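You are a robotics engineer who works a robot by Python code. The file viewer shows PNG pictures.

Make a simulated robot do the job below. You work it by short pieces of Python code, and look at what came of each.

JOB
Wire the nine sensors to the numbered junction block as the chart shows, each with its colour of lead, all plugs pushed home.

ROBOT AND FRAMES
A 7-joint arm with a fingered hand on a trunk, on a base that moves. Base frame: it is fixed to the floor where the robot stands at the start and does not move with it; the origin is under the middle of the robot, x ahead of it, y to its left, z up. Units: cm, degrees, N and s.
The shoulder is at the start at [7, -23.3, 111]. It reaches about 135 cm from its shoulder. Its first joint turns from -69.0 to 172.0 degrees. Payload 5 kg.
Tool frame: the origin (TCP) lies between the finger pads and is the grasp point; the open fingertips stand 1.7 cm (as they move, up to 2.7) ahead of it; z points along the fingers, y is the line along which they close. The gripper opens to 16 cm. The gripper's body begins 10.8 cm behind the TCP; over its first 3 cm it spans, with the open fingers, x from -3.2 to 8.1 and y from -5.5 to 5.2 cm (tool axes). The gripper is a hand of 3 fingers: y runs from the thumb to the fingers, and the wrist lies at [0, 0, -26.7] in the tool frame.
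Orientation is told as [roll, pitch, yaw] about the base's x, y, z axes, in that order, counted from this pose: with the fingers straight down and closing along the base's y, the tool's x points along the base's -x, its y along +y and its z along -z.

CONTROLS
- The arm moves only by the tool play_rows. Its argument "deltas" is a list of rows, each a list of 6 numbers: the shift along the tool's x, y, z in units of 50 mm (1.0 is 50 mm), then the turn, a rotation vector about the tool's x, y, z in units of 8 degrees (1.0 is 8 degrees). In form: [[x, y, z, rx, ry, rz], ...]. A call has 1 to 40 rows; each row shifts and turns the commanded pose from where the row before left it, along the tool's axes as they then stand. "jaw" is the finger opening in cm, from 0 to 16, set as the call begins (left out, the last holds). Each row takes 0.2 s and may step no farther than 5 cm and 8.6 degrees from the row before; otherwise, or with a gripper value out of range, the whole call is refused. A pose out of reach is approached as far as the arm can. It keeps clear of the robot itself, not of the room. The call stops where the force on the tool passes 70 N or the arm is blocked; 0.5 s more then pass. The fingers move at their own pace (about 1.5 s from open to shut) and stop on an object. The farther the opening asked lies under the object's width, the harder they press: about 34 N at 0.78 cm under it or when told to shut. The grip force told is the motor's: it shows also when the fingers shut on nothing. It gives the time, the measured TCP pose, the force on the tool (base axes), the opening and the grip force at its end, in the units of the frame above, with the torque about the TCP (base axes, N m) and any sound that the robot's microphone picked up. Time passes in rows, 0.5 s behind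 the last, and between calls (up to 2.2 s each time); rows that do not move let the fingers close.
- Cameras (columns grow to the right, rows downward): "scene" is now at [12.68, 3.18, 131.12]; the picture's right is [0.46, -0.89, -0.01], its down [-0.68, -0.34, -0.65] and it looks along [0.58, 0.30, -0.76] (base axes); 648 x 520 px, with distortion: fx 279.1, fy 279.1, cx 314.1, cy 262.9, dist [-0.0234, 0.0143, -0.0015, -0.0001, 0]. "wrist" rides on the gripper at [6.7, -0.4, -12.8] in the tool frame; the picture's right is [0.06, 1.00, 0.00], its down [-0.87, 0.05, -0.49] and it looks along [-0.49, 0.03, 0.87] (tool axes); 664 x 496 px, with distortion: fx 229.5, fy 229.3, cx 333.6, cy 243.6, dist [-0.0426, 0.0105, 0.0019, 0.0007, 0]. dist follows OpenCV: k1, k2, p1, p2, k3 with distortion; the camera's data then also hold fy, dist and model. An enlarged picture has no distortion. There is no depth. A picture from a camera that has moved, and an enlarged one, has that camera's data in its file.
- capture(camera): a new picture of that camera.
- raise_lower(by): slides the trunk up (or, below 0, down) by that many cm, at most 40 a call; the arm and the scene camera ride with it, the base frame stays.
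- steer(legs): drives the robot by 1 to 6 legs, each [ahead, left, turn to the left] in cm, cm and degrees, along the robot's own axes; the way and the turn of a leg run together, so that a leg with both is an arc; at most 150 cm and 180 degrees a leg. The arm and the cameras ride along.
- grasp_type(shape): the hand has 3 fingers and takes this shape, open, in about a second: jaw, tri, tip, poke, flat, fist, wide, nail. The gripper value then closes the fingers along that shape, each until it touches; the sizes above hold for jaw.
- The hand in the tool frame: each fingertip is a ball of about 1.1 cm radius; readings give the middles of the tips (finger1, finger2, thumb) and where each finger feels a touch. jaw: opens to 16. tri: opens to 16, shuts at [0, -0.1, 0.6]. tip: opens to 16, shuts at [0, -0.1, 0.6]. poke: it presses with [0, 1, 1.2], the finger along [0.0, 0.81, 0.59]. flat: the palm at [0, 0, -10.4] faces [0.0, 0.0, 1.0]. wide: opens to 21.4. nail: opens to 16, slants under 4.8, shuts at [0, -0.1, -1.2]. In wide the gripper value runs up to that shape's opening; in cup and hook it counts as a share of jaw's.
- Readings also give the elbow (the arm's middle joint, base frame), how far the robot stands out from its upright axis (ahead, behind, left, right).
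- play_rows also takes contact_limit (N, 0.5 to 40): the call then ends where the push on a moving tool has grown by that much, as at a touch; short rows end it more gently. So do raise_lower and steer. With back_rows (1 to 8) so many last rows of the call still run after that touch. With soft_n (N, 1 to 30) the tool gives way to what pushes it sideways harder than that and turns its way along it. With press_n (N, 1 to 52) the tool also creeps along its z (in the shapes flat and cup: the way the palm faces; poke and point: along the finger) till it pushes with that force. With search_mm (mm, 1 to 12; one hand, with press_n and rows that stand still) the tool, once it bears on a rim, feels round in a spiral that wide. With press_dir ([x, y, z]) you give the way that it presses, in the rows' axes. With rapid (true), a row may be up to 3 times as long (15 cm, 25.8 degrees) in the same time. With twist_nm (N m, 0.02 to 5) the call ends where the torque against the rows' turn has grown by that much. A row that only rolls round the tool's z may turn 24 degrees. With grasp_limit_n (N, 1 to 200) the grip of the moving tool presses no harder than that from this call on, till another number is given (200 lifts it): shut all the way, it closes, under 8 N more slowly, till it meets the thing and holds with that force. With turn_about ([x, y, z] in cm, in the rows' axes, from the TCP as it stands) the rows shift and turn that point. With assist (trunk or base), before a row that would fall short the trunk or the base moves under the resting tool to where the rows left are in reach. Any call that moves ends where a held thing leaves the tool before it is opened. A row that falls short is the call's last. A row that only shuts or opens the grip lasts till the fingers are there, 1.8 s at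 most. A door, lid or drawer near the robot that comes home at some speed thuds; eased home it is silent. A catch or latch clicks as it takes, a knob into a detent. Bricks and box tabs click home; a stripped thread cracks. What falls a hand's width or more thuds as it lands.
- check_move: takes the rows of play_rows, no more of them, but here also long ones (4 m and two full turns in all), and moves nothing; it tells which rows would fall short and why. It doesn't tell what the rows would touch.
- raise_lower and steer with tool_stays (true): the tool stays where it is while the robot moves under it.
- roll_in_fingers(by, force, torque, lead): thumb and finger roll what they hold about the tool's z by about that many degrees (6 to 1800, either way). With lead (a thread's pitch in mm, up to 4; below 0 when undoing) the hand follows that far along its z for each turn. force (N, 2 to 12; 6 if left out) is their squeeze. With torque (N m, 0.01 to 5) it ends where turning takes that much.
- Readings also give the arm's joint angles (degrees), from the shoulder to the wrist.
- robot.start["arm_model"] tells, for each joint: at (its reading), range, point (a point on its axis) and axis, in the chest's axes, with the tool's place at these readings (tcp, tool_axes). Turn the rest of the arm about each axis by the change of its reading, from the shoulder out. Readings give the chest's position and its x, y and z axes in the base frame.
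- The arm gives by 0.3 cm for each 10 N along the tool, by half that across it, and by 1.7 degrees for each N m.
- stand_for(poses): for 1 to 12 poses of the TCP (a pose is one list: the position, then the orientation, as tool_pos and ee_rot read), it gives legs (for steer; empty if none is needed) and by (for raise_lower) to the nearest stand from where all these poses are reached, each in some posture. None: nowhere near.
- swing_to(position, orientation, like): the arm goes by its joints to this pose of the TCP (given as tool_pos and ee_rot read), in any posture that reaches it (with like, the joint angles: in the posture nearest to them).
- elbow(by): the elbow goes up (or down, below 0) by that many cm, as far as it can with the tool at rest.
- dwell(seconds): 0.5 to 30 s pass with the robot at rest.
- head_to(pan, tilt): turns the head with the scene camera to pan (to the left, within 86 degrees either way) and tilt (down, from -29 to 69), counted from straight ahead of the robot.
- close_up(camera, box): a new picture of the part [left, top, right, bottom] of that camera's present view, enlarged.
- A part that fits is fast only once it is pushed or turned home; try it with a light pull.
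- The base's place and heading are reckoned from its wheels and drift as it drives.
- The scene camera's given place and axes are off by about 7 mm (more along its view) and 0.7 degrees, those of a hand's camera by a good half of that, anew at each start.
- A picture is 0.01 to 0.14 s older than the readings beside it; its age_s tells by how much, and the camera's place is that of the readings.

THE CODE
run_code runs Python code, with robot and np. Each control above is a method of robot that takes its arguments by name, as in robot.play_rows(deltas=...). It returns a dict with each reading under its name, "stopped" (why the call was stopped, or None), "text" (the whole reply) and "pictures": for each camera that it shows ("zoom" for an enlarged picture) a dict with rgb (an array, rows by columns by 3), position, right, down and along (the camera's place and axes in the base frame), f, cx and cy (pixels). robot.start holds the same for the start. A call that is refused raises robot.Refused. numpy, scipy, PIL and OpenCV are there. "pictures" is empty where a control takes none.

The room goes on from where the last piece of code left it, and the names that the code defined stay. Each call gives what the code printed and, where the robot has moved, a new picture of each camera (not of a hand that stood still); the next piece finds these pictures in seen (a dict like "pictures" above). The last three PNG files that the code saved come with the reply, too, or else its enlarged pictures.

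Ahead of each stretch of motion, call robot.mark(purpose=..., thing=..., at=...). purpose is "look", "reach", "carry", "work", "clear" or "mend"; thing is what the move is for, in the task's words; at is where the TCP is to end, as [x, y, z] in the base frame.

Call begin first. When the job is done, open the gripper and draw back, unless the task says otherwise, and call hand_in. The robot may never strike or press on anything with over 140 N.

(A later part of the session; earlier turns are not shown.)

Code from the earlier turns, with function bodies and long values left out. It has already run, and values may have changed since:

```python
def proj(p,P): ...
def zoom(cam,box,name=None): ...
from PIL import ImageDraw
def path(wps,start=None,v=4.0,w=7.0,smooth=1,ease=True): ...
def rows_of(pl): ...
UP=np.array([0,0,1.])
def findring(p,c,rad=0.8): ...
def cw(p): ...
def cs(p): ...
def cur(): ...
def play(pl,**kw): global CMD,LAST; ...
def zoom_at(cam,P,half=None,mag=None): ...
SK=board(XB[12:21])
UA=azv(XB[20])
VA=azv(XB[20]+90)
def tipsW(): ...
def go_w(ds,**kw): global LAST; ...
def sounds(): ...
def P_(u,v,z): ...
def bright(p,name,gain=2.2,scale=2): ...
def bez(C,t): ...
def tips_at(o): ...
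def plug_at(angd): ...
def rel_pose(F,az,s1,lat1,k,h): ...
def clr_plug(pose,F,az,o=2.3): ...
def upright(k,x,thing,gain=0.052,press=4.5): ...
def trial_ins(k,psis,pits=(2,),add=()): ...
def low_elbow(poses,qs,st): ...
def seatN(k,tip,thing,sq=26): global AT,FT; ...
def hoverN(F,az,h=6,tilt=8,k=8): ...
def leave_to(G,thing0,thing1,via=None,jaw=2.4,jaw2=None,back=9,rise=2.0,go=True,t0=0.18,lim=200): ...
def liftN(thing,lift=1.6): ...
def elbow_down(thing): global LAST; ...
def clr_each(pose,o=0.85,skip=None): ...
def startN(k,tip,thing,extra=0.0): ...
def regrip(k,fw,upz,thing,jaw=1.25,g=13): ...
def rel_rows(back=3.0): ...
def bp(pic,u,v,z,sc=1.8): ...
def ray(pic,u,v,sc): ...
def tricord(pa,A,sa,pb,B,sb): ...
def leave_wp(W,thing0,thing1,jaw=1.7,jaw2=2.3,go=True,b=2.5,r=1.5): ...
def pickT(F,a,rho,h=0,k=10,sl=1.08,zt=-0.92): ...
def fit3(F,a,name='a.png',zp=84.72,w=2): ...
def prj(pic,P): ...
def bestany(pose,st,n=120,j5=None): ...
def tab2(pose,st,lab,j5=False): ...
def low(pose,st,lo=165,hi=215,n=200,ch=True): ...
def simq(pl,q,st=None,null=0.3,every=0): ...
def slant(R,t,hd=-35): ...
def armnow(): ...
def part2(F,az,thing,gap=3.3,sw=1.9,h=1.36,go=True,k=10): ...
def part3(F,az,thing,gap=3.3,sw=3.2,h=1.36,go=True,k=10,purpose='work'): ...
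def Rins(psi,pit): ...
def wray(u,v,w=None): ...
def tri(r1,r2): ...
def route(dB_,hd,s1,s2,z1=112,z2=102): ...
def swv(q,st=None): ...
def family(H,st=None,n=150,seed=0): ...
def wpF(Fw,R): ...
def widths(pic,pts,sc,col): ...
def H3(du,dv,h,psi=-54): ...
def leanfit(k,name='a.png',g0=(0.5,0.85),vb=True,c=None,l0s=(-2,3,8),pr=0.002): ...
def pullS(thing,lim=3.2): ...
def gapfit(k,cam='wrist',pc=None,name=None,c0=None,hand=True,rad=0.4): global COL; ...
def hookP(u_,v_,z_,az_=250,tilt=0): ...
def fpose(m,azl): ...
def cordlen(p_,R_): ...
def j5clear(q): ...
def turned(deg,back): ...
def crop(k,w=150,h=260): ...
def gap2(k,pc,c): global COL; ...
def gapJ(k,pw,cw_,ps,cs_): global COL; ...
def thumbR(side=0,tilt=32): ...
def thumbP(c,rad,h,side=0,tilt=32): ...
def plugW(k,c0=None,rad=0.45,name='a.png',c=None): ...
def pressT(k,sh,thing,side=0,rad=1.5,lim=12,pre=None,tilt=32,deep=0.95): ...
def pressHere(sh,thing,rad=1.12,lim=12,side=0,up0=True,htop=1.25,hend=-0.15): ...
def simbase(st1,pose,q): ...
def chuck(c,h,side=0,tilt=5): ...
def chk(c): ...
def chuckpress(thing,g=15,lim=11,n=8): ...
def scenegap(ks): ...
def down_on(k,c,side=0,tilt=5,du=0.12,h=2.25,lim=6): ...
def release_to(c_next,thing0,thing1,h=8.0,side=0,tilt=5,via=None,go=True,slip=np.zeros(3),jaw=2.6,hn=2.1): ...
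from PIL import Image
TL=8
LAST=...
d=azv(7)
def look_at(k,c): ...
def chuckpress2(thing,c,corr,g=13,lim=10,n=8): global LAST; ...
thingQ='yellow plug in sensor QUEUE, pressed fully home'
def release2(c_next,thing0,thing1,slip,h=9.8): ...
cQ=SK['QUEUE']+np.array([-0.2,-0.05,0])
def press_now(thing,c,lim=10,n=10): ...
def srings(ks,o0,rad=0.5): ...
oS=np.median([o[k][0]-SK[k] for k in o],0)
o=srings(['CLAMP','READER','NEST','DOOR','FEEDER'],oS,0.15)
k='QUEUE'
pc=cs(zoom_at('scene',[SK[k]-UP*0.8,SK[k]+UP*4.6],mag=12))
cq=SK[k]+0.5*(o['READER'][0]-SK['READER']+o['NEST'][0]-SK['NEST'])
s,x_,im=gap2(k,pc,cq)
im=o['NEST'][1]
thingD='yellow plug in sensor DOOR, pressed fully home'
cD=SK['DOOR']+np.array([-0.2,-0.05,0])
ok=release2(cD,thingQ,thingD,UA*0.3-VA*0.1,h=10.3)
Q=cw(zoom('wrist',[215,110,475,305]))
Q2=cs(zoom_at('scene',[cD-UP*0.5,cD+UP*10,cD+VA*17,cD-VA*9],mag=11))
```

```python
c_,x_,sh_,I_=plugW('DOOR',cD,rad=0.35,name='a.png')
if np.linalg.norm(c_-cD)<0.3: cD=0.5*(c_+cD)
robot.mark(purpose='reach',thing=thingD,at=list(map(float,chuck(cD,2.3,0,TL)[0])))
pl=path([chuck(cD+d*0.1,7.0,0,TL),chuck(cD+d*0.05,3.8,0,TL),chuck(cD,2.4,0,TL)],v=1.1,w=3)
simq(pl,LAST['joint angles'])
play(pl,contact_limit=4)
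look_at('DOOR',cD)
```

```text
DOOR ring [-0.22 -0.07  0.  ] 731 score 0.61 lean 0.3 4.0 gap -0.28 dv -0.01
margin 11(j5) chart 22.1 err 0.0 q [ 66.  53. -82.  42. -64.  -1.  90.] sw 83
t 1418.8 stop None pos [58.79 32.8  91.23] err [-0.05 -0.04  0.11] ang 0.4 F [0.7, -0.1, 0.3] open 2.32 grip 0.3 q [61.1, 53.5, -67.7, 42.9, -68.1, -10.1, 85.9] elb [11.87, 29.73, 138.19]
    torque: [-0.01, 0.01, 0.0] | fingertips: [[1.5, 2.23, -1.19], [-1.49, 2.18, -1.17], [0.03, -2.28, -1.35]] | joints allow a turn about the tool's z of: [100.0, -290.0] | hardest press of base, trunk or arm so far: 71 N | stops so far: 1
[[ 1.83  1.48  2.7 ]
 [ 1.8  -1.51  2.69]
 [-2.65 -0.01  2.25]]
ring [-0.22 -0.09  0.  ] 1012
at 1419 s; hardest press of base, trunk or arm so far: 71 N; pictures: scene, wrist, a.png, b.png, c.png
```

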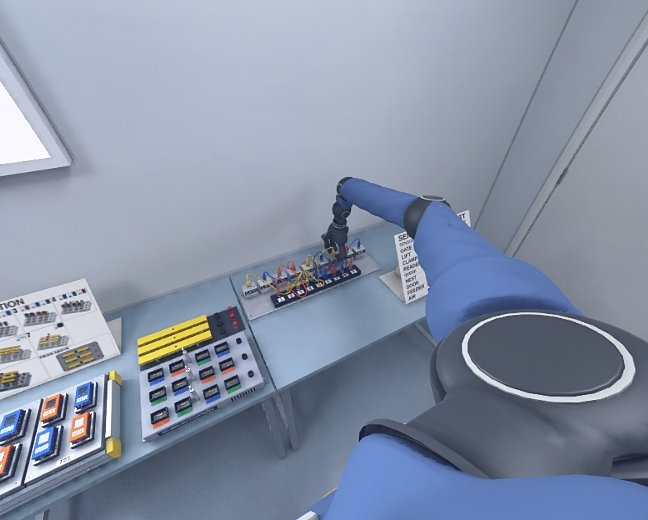

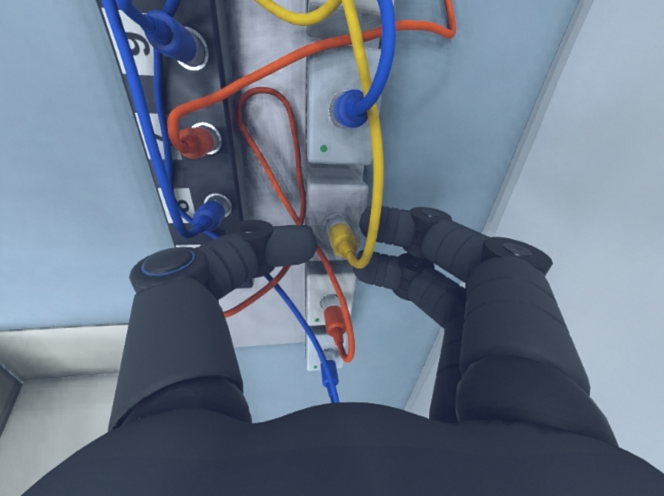

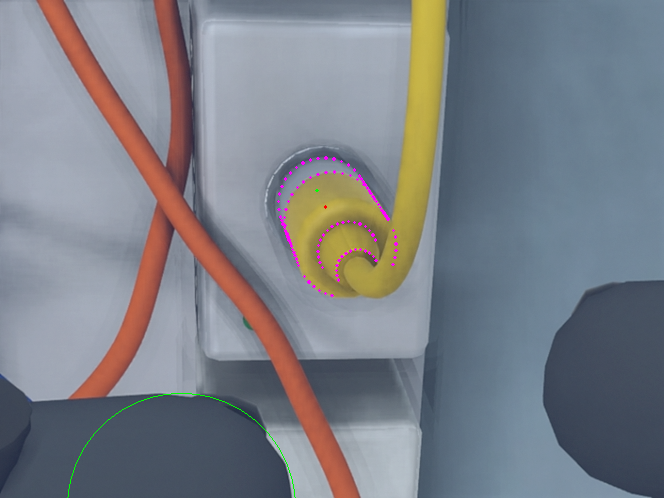

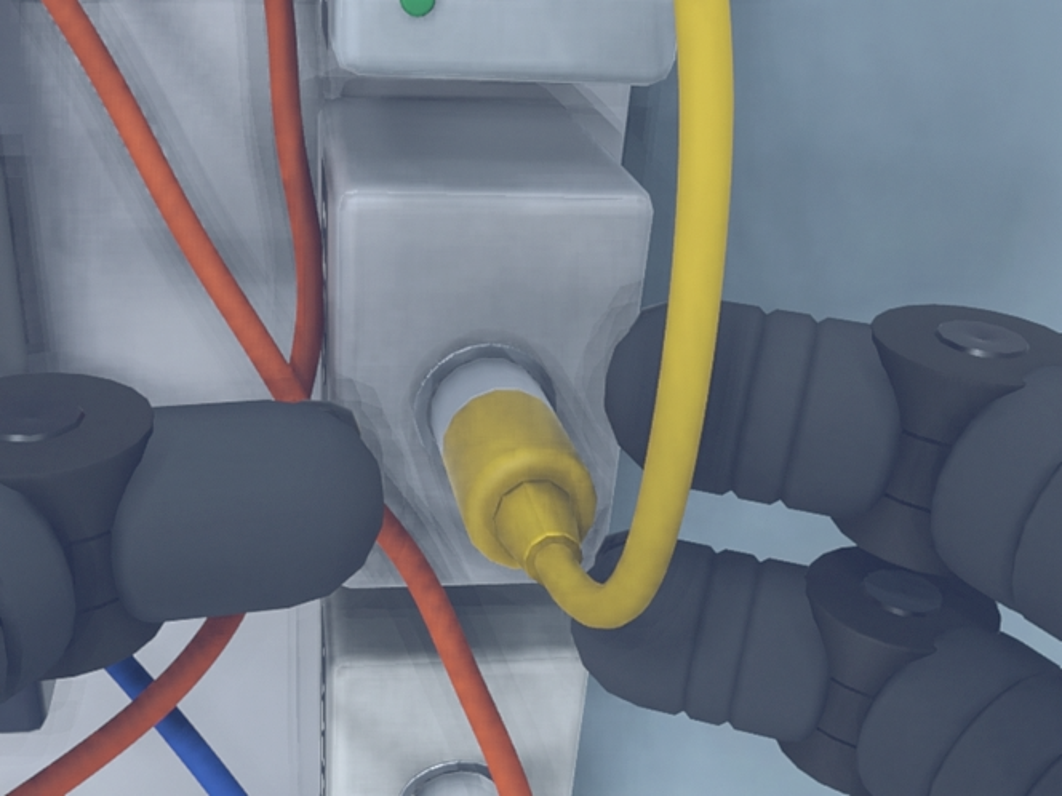

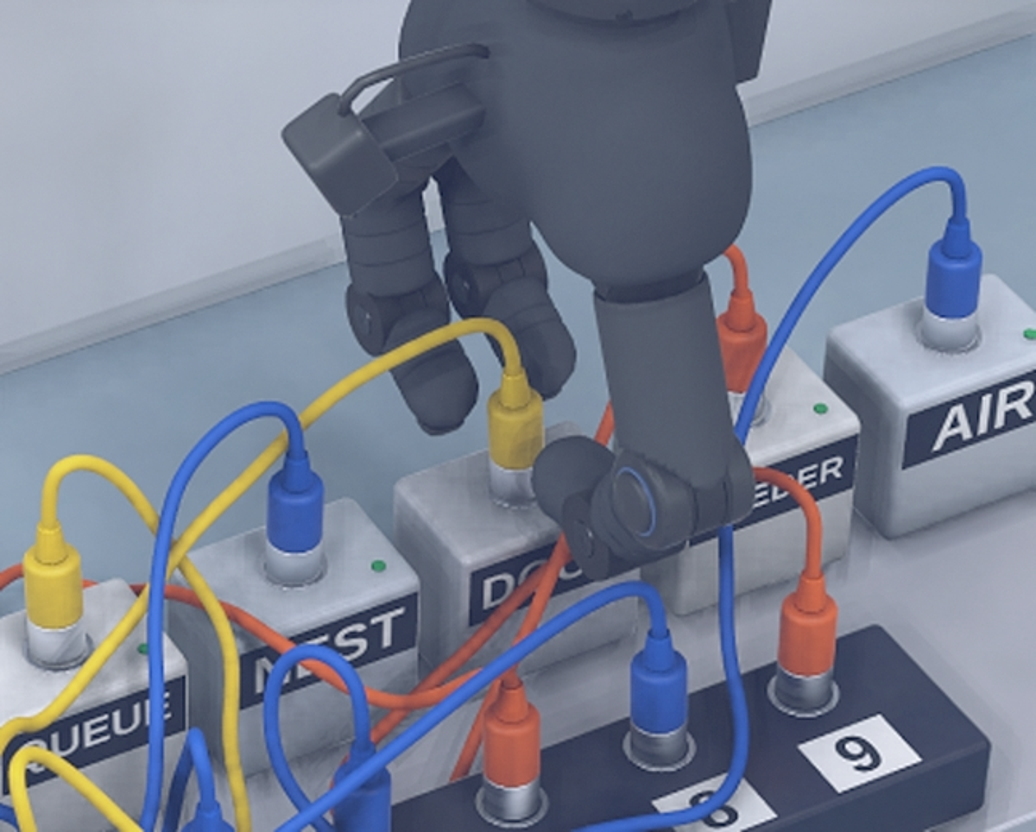

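```python
p,R=cur();corr=VA*0.1-UP*0.12+UA*0.03
robot.mark(purpose='work',thing=thingD,at=list(map(float,p+corr-UP*0.2)))
go_w([corr]+[0*UP]*6,jaw=0,grasp_limit_n=13);T=tipsW()-cD
print('closed',LAST['opening'],LAST['grip_force'],LAST['ft_force'],LAST.get('touch'));print(np.c_[T@UA,T@VA,T[:,2]].round(2))
Q=cw(zoom('wrist',[265,165,425,285]));bright(Q,'a.png',1.3,1.6)
if LAST['grip_force']>5: press_now(thingD,cD)
Q=cw(zoom('wrist',[265,165,425,285]));bright(Q,'b.png',1.3,1.6)
Q2=cs(zoom_at('scene',[cD-UP*0.5,cD+UP*7,cD+VA*6,cD-VA*6],mag=11));bright(Q2,'c.png',1.3,1.6)
```

```text
closed 0.0 12.1 [-2.4, -1.8, -0.6] [[0.83, 0.58, -1.16], [-0.76, 0.49, -1.16], [-0.01, -0.43, -0.95]]
[[ 0.55  1.69  2.62]
 [ 0.2  -1.3   2.73]
 [-1.75  0.12  2.49]]
Traceback (most recent call last):
  File "code622", line 5, in <module>
    Q=cw(zoom('wrist',[265,165,425,285]));bright(Q,'a.png',1.3,1.6)
  File "code23", line 22, in cw
    def cw(p): return corr(p,XB[:6])
                      ~~~~^^^^^^^^^^
TypeError: 'numpy.ndarray' object is not callable
at 1421 s; hardest press of base, trunk or arm so far: 71 N; pictures: scene, wrist, 5937_zoom.png
```

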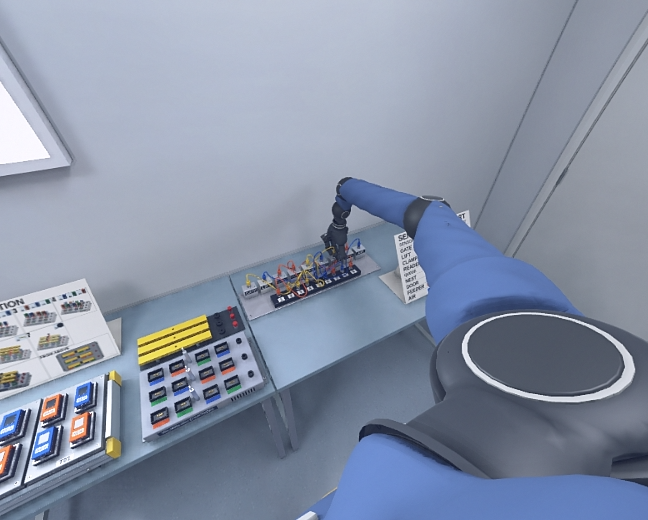

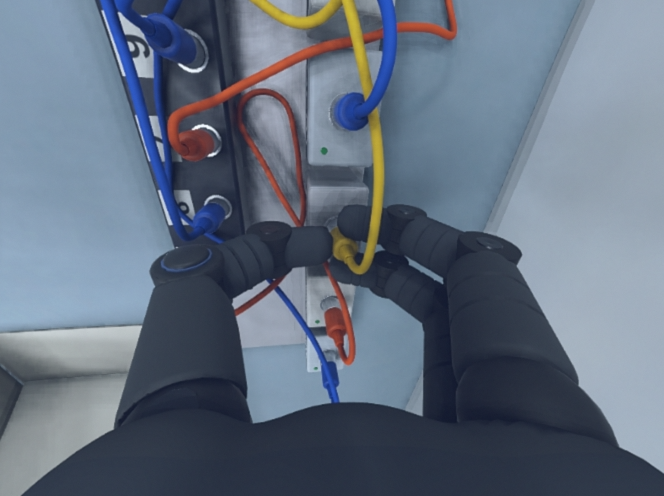

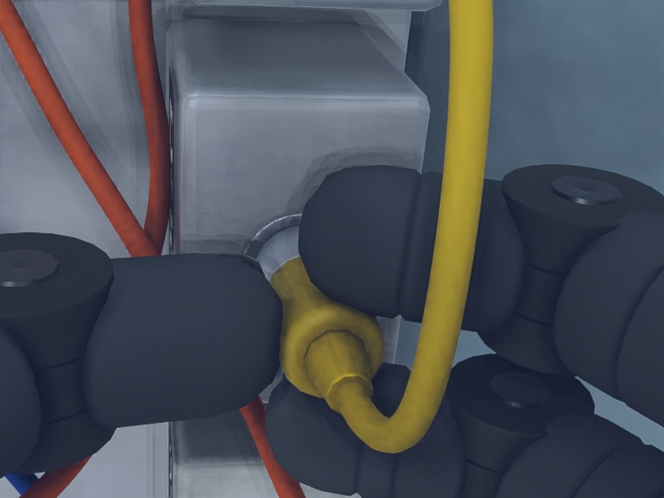

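```python
import linecache,re,ast
found=[]
for name in list(linecache.cache.keys()):
    if str(name).startswith('code'):
        src=''.join(linecache.getlines(name))
        if 'def corr(' in src:
            for node in ast.parse(src).body:
                if isinstance(node,ast.FunctionDef) and node.name=='corr': found.append((int(name[4:]),ast.get_source_segment(src,node)))
found.sort();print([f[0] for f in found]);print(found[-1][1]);exec(found[-1][1],globals())
Q=cw(zoom('wrist',[265,165,425,285]));bright(Q,'a.png',1.3,1.6)
```

```text
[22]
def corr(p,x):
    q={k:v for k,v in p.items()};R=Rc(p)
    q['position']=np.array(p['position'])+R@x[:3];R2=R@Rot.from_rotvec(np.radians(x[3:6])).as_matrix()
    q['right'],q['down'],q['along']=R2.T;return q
at 1421 s; hardest press of base, trunk or arm so far: 71 N; pictures: a.png
```

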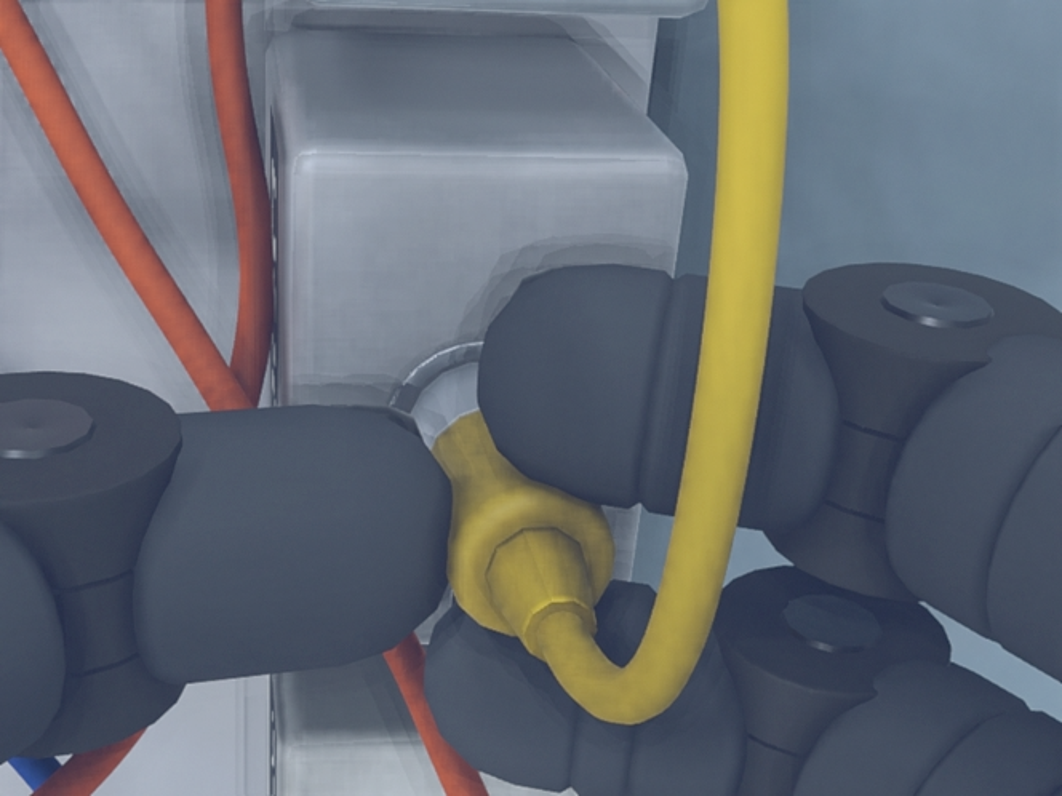

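```python
press_now(thingD,cD,lim=11,n=11)
Q=cw(zoom('wrist',[265,165,425,285]));bright(Q,'b.png',1.3,1.6)
Q2=cs(zoom_at('scene',[cD-UP*0.5,cD+UP*7,cD+VA*6,cD-VA*6],mag=11));bright(Q2,'c.png',1.3,1.6)
```

```text
pressed [ 0.08 -0.07 -0.57] stopped in row 10: the force on the tool changed by as much as was asked; the commanded pose now lies on the row's line, as far along as the tool got [-5.2, -0.5, 2.1] 0.0 13.3 [[0.74, 0.66, -1.27], [-0.7, 0.58, -1.32], [-0.02, -0.44, -0.56]] ['hardest press of base, trunk or arm so far: 71 N', 'stops so far: 1']
[[ 0.45  1.55  1.94]
 [ 0.03 -1.44  2.18]
 [-1.61  0.04  1.97]]
at 1424 s; hardest press of base, trunk or arm so far: 71 N; pictures: scene, wrist, b.png, c.png
```

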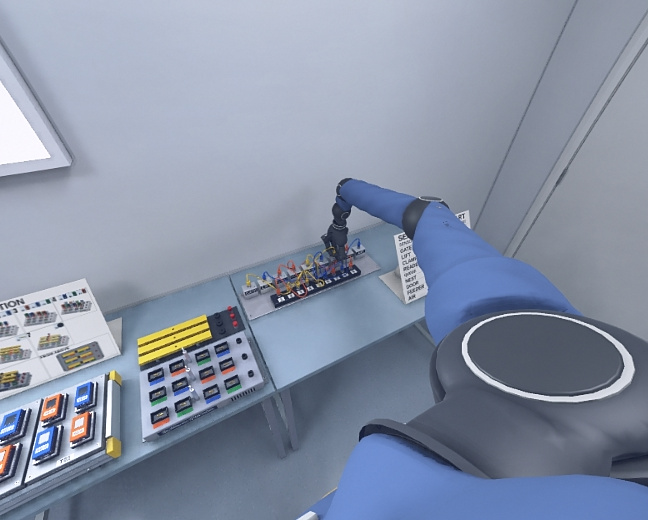

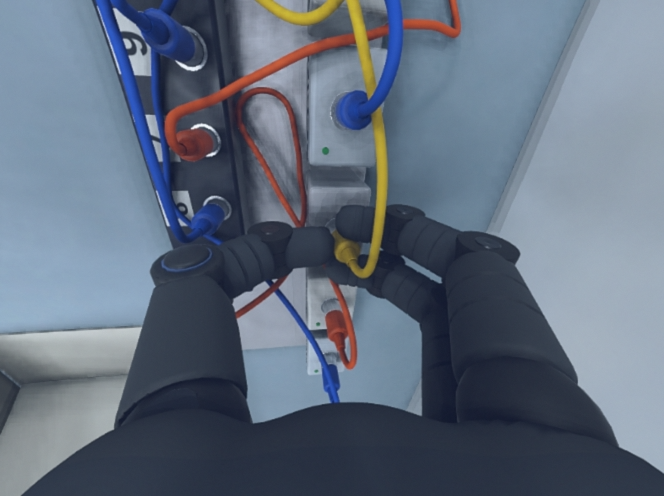

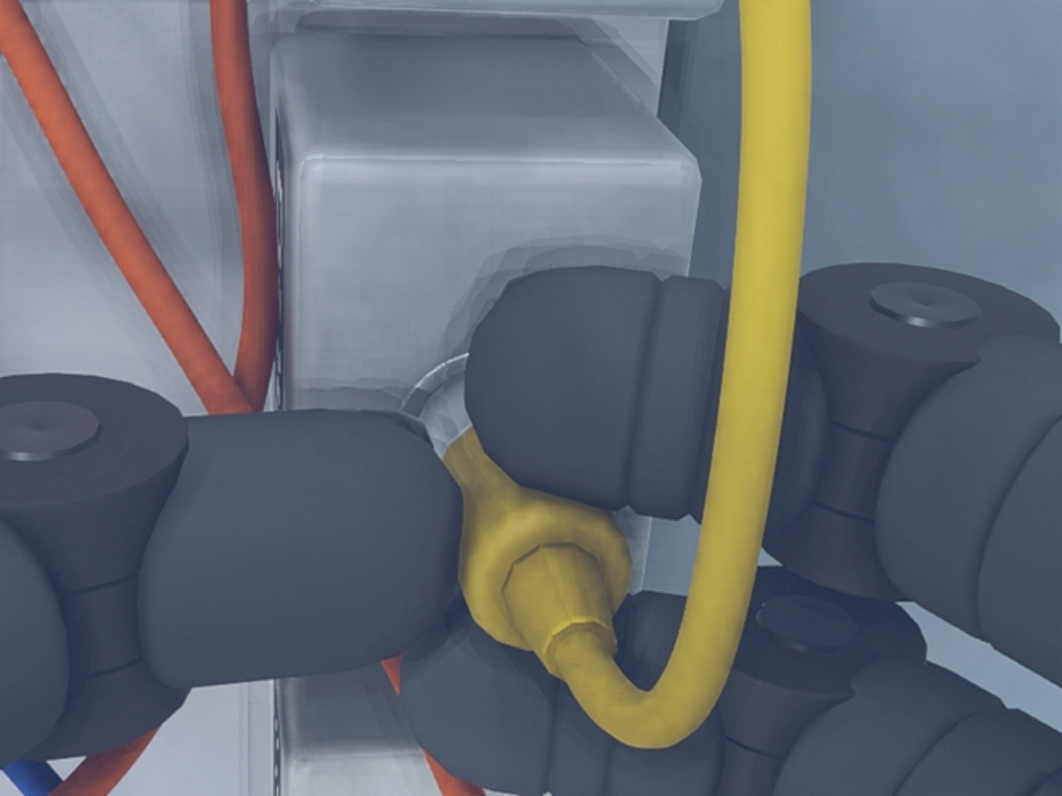

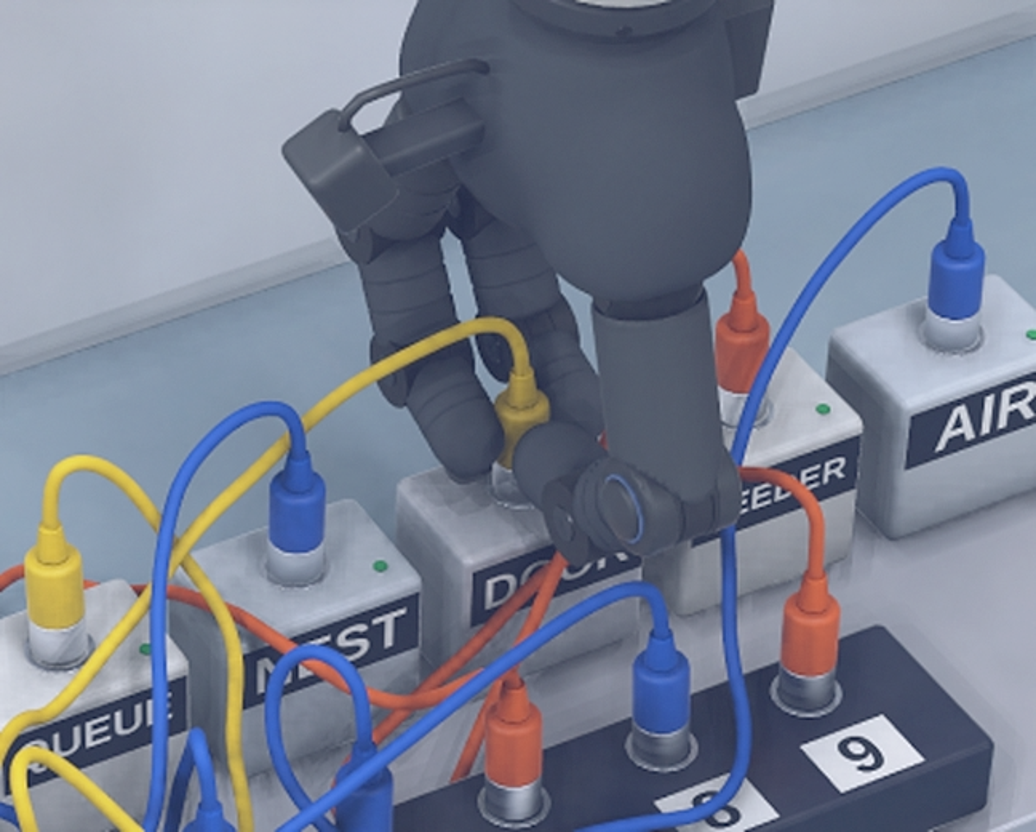

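```python
p,R=cur();p2=p+UA*0.45
rl=[(p,R),(p+UA*0.3+UP*0.1,R)]+[(p2+UP*z_,R) for z_ in (0.7,1.7,2.9,4.1,5.3,6.5)]
for (u_,v_,z_,tl) in ((-25,0,108,30),(-28,0,106,40),(-22,-4,110,30),(-30,2,108,45)):
    Pf=(P_(u_,v_,z_),thumbR(0,tl))
    pl=path([(p2+UP*10.5,thumbR(0,10)),(p2+UP*13.5-UA*5,thumbR(0,14)),Pf],start=rl[-1],v=3.5,w=5)
    full=rl+pl[1:];print((u_,v_,z_,tl),len(full),end=' ');simq(full,LAST['joint angles']);print(robot.check_move(deltas=rows_of(full))['text'].split('\n')[0][:200])
```

```text
(-25, 0, 108, 30) 19 margin 14(j5) chart 19.7 err 0.0 q [ 60.  88. -79. 120. -48. -29. 124.] sw 77
every row is in reach
(-28, 0, 106, 40) 20 margin 14(j5) chart 19.4 err 0.0 q [ 52.  93. -84. 125. -23. -38. 112.] sw 66
every row is in reach
(-22, -4, 110, 30) 18 margin 14(j5) chart 19.6 err 0.0 q [ 62.  89. -78. 115. -49. -24. 120.] sw 78
every row is in reach
(-30, 2, 108, 45) 21 margin 14(j5) chart 19.5 err 0.0 q [ 50.  95. -87. 130. -13. -44. 107.] sw 62
every row is in reach
at 1424 s; hardest press of base, trunk or arm so far: 71 N; pictures: scene, wrist
```

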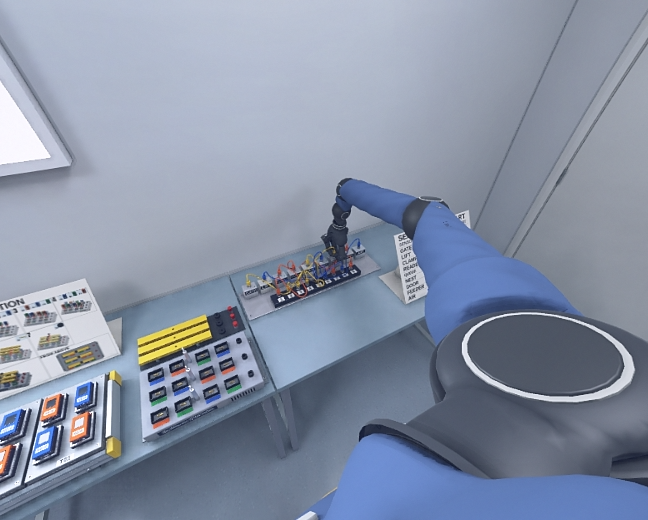

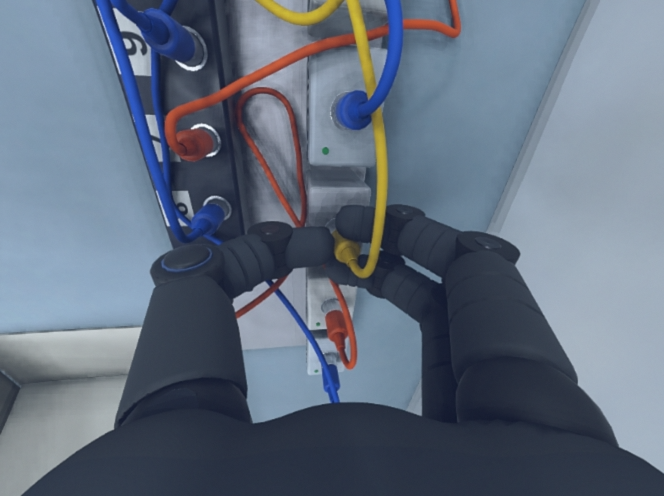

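```python
rl=rl+[(p2+UP*7.7,R),(p2+UP*8.7,R)]
robot.mark(purpose='clear',thing=thingD,at=list(map(float,rl[-1][0])))
go_w([0*UP],jaw=3.0,grasp_limit_n=200);play(rl,contact_limit=4)
def strip(ks,name,mag=14):
    ims=[]
    for k in ks:
        c=SK[k]+oS
        pc=cs(zoom_at('scene',[c-UP*0.8,c+UP*4.6],mag=mag));uv=proj(pc,[c+UP*1.7])[0]
        s_=pc['f']/((c-np.array(pc['position']))@np.array(pc['along']))
        I=Image.fromarray(pc['rgb']).transform((230,380),Image.EXTENT,(uv[0]-1.5*s_,uv[1]-2.5*s_,uv[0]+1.5*s_,uv[1]+2.5*s_),Image.BICUBIC)
        I=Image.fromarray(np.clip(np.asarray(I)*1.3,0,255).astype('uint8'));ImageDraw.Draw(I).text((4,4),k,fill=(255,255,255));ims.append(I)
    W=Image.new('RGB',(230*5,380*2))
    for i,I in enumerate(ims): W.paste(I,(230*(i%5),380*(i//5)))
    W.save(name)
SENS=['GATE','LIFT','CLAMP','READER','QUEUE','NEST','DOOR','FEEDER','AIR']
strip(SENS,'a.png');strip([str(i) for i in range(1,10)],'b.png')
Q=cw(zoom('wrist',[215,110,475,305]));bright(Q,'c.png',1.3,1.6)
```

```text
t 1430.5 stop None pos [59.24 33.   99.55] err [-0.02  0.06  0.14] ang 0.2 F [0.1, 0.3, -0.7] open 3.11 grip 0.1 q [65.2, 56.4, -65.6, 48.1, -74.8, -12.6, 88.8] elb [11.41, 27.94, 141.37]
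    torque: [-0.04, 0.03, -0.04] | fingertips: [[1.49, 2.68, -1.22], [-1.52, 2.61, -1.18], [0.0, -2.76, -1.3]] | joints allow a turn about the tool's z of: [90.0, -290.0] | hardest press of base, trunk or arm so far: 71 N | stops so far: 1
at 1430 s; hardest press of base, trunk or arm so far: 71 N; pictures: scene, wrist, a.png, b.png, c.png
```

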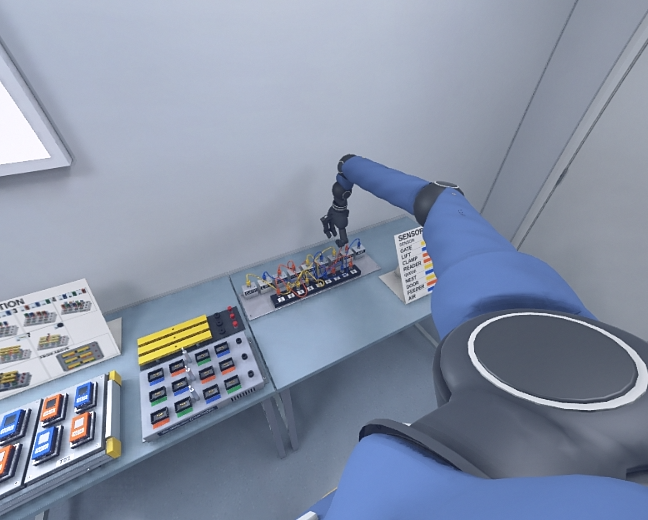

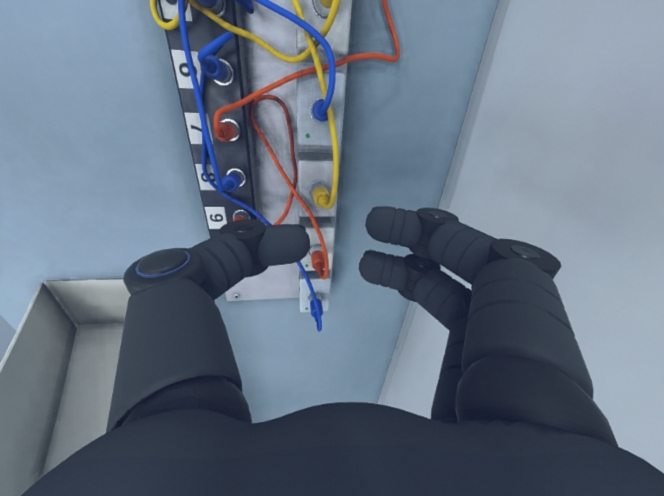

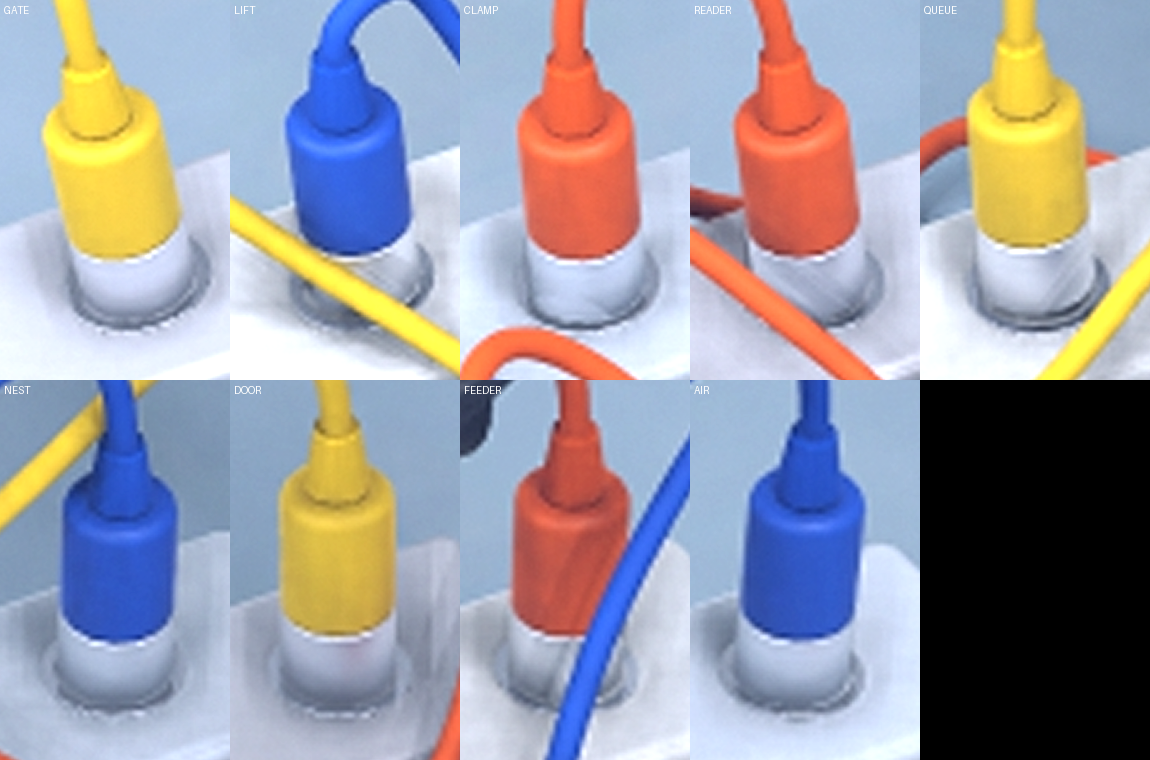

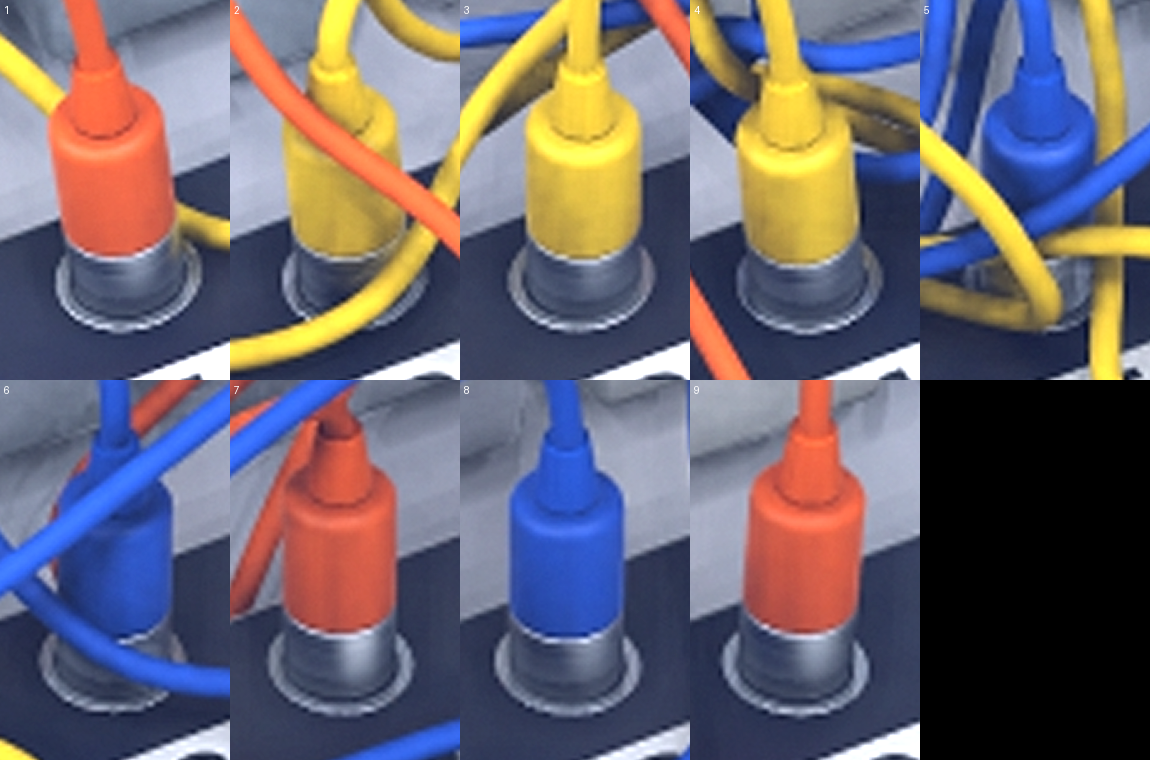

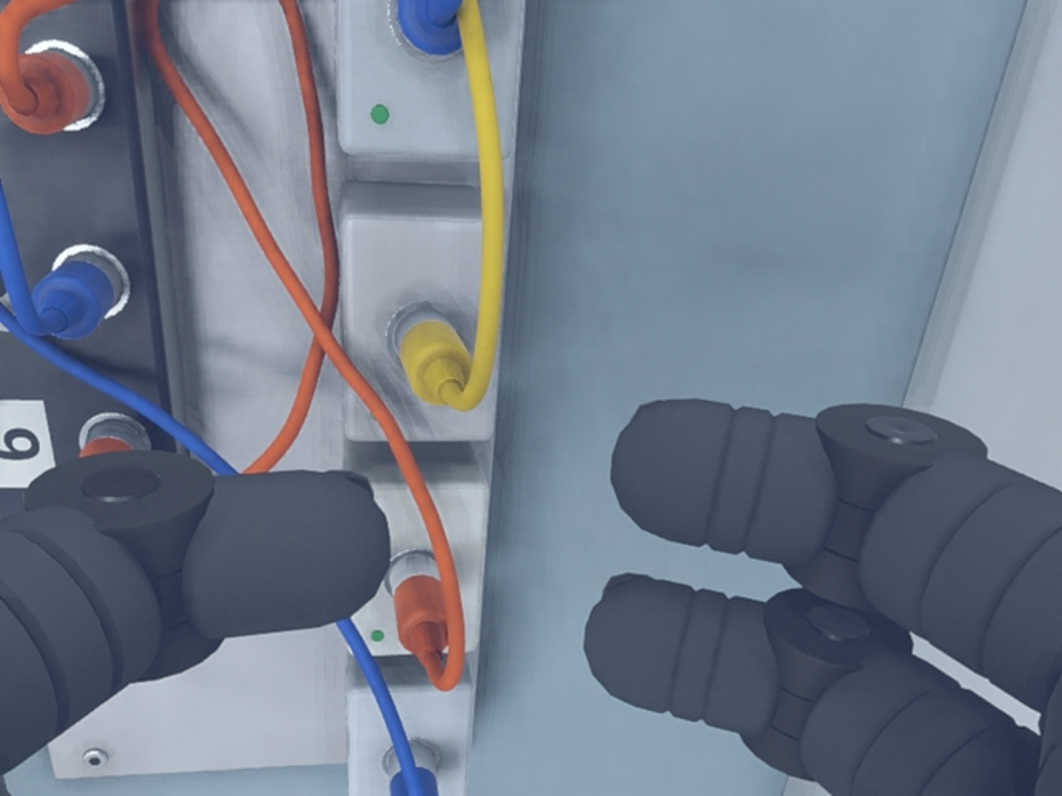

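```python
def crop_k(k,w=3.6,h=5.6,px=150,zc=1.7):
    c=SK[k]+oS
    pc=cs(zoom_at('scene',[c-UP*0.8,c+UP*4.6],mag=14));uv=proj(pc,[c+UP*zc])[0]
    s_=pc['f']/((c-np.array(pc['position']))@np.array(pc['along']))
    I=Image.fromarray(pc['rgb']).transform((int(w*px),int(h*px)),Image.EXTENT,(uv[0]-w/2*s_,uv[1]-h/2*s_,uv[0]+w/2*s_,uv[1]+h/2*s_),Image.BICUBIC)
    return Image.fromarray(np.clip(np.asarray(I)*1.25,0,255).astype('uint8'))
def row(ims,name):
    W=Image.new('RGB',(sum(I.size[0] for I in ims),ims[0].size[1]));x=0
    for I in ims: W.paste(I,(x,0));x+=I.size[0]
    W.save(name)
IQ0=crop_k('QUEUE',px=120)
row([crop_k('READER',px=120),IQ0,crop_k('DOOR',px=120)],'a.png')
Q=cw(zoom('wrist',[275,0,385,82]));bright(Q,'b.png',1.3,1.5)
```

```text
at 1430 s; hardest press of base, trunk or arm so far: 71 N; pictures: a.png, b.png
```

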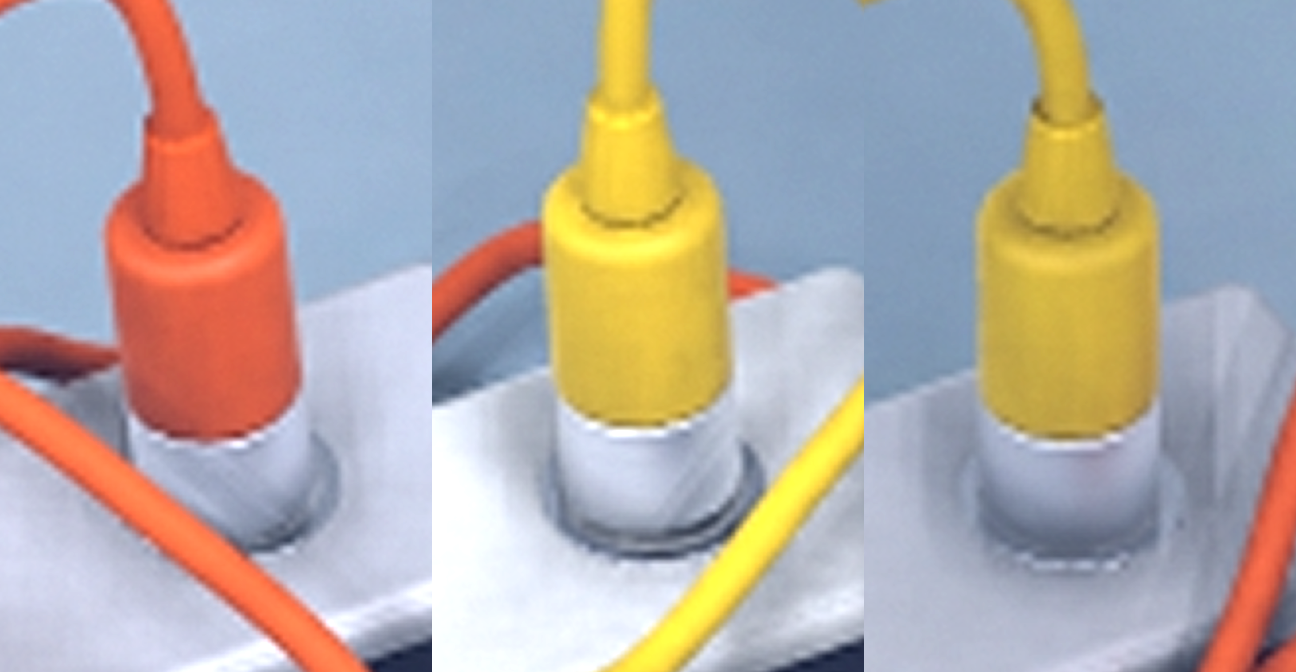

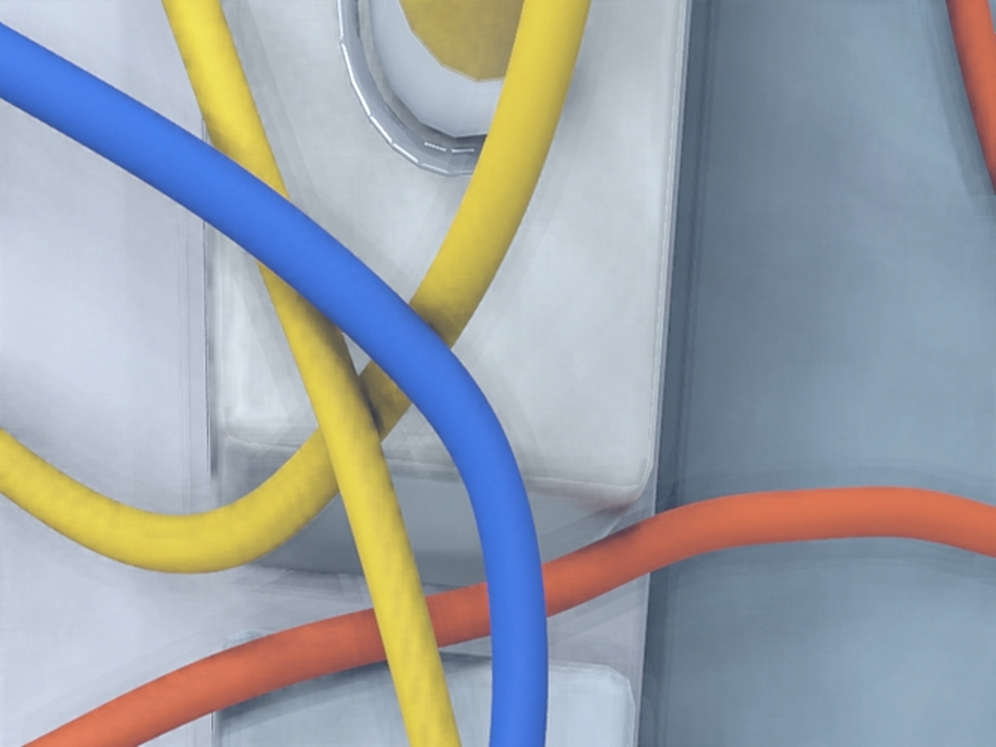

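```python
robot.mark(purpose='mend',thing=thingQ,at=list(map(float,chuck(cQ,3.1,0,TL)[0])))
pl=path([chuck(0.5*(cQ+cD),10.9,0,TL),chuck(cQ-VA*1.0,10.3,0,TL),chuck(cQ,8.3,0,TL)],v=2.5,w=4)
pl2=path([chuck(cQ-d*0.1,6.0,0,TL),chuck(cQ-d*0.2,3.15,0,TL)],start=pl[-1],v=1.1,w=3)
simq(pl+pl2[1:],LAST['joint angles']);txt=robot.check_move(deltas=rows_of(pl+pl2[1:]))['text'].split('\n')[0];print(txt)
play(pl+pl2[1:],jaw=2.3,contact_limit=4)
look_at('QUEUE',cQ)
IQ1=crop_k('QUEUE',px=120);row([IQ0,IQ1],'a.png')
```

```text
margin 10(j5) chart 23.4 err 0.0 q [ 70.  52. -89.  58. -63.  -5. 107.] sw 81
every row is in reach
t 1438.8 stop None pos [57.04 46.53 91.9 ] err [ 0.11 -0.19  0.03] ang 0.3 F [0.4, -0.5, 0.5] open 2.23 grip 0.1 q [59.8, 51.2, -65.8, 56.3, -71.2, -17.2, 100.4] elb [12.42, 31.41, 136.76]
    torque: [0.0, 0.02, -0.01] | fingertips: [[1.56, 2.21, -1.22], [-1.48, 2.18, -1.21], [0.05, -2.35, -1.39]] | joints allow a turn about the tool's z of: [80.0, -300.0] | hardest press of base, trunk or arm so far: 71 N | stops so far: 1
[[ 1.77  1.35  3.4 ]
 [ 1.72 -1.69  3.39]
 [-2.78 -0.13  2.95]]
ring [-0.24 -0.19  0.  ] 888
at 1439 s; hardest press of base, trunk or arm so far: 71 N; pictures: scene, wrist, b.png, c.png, a.png
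```

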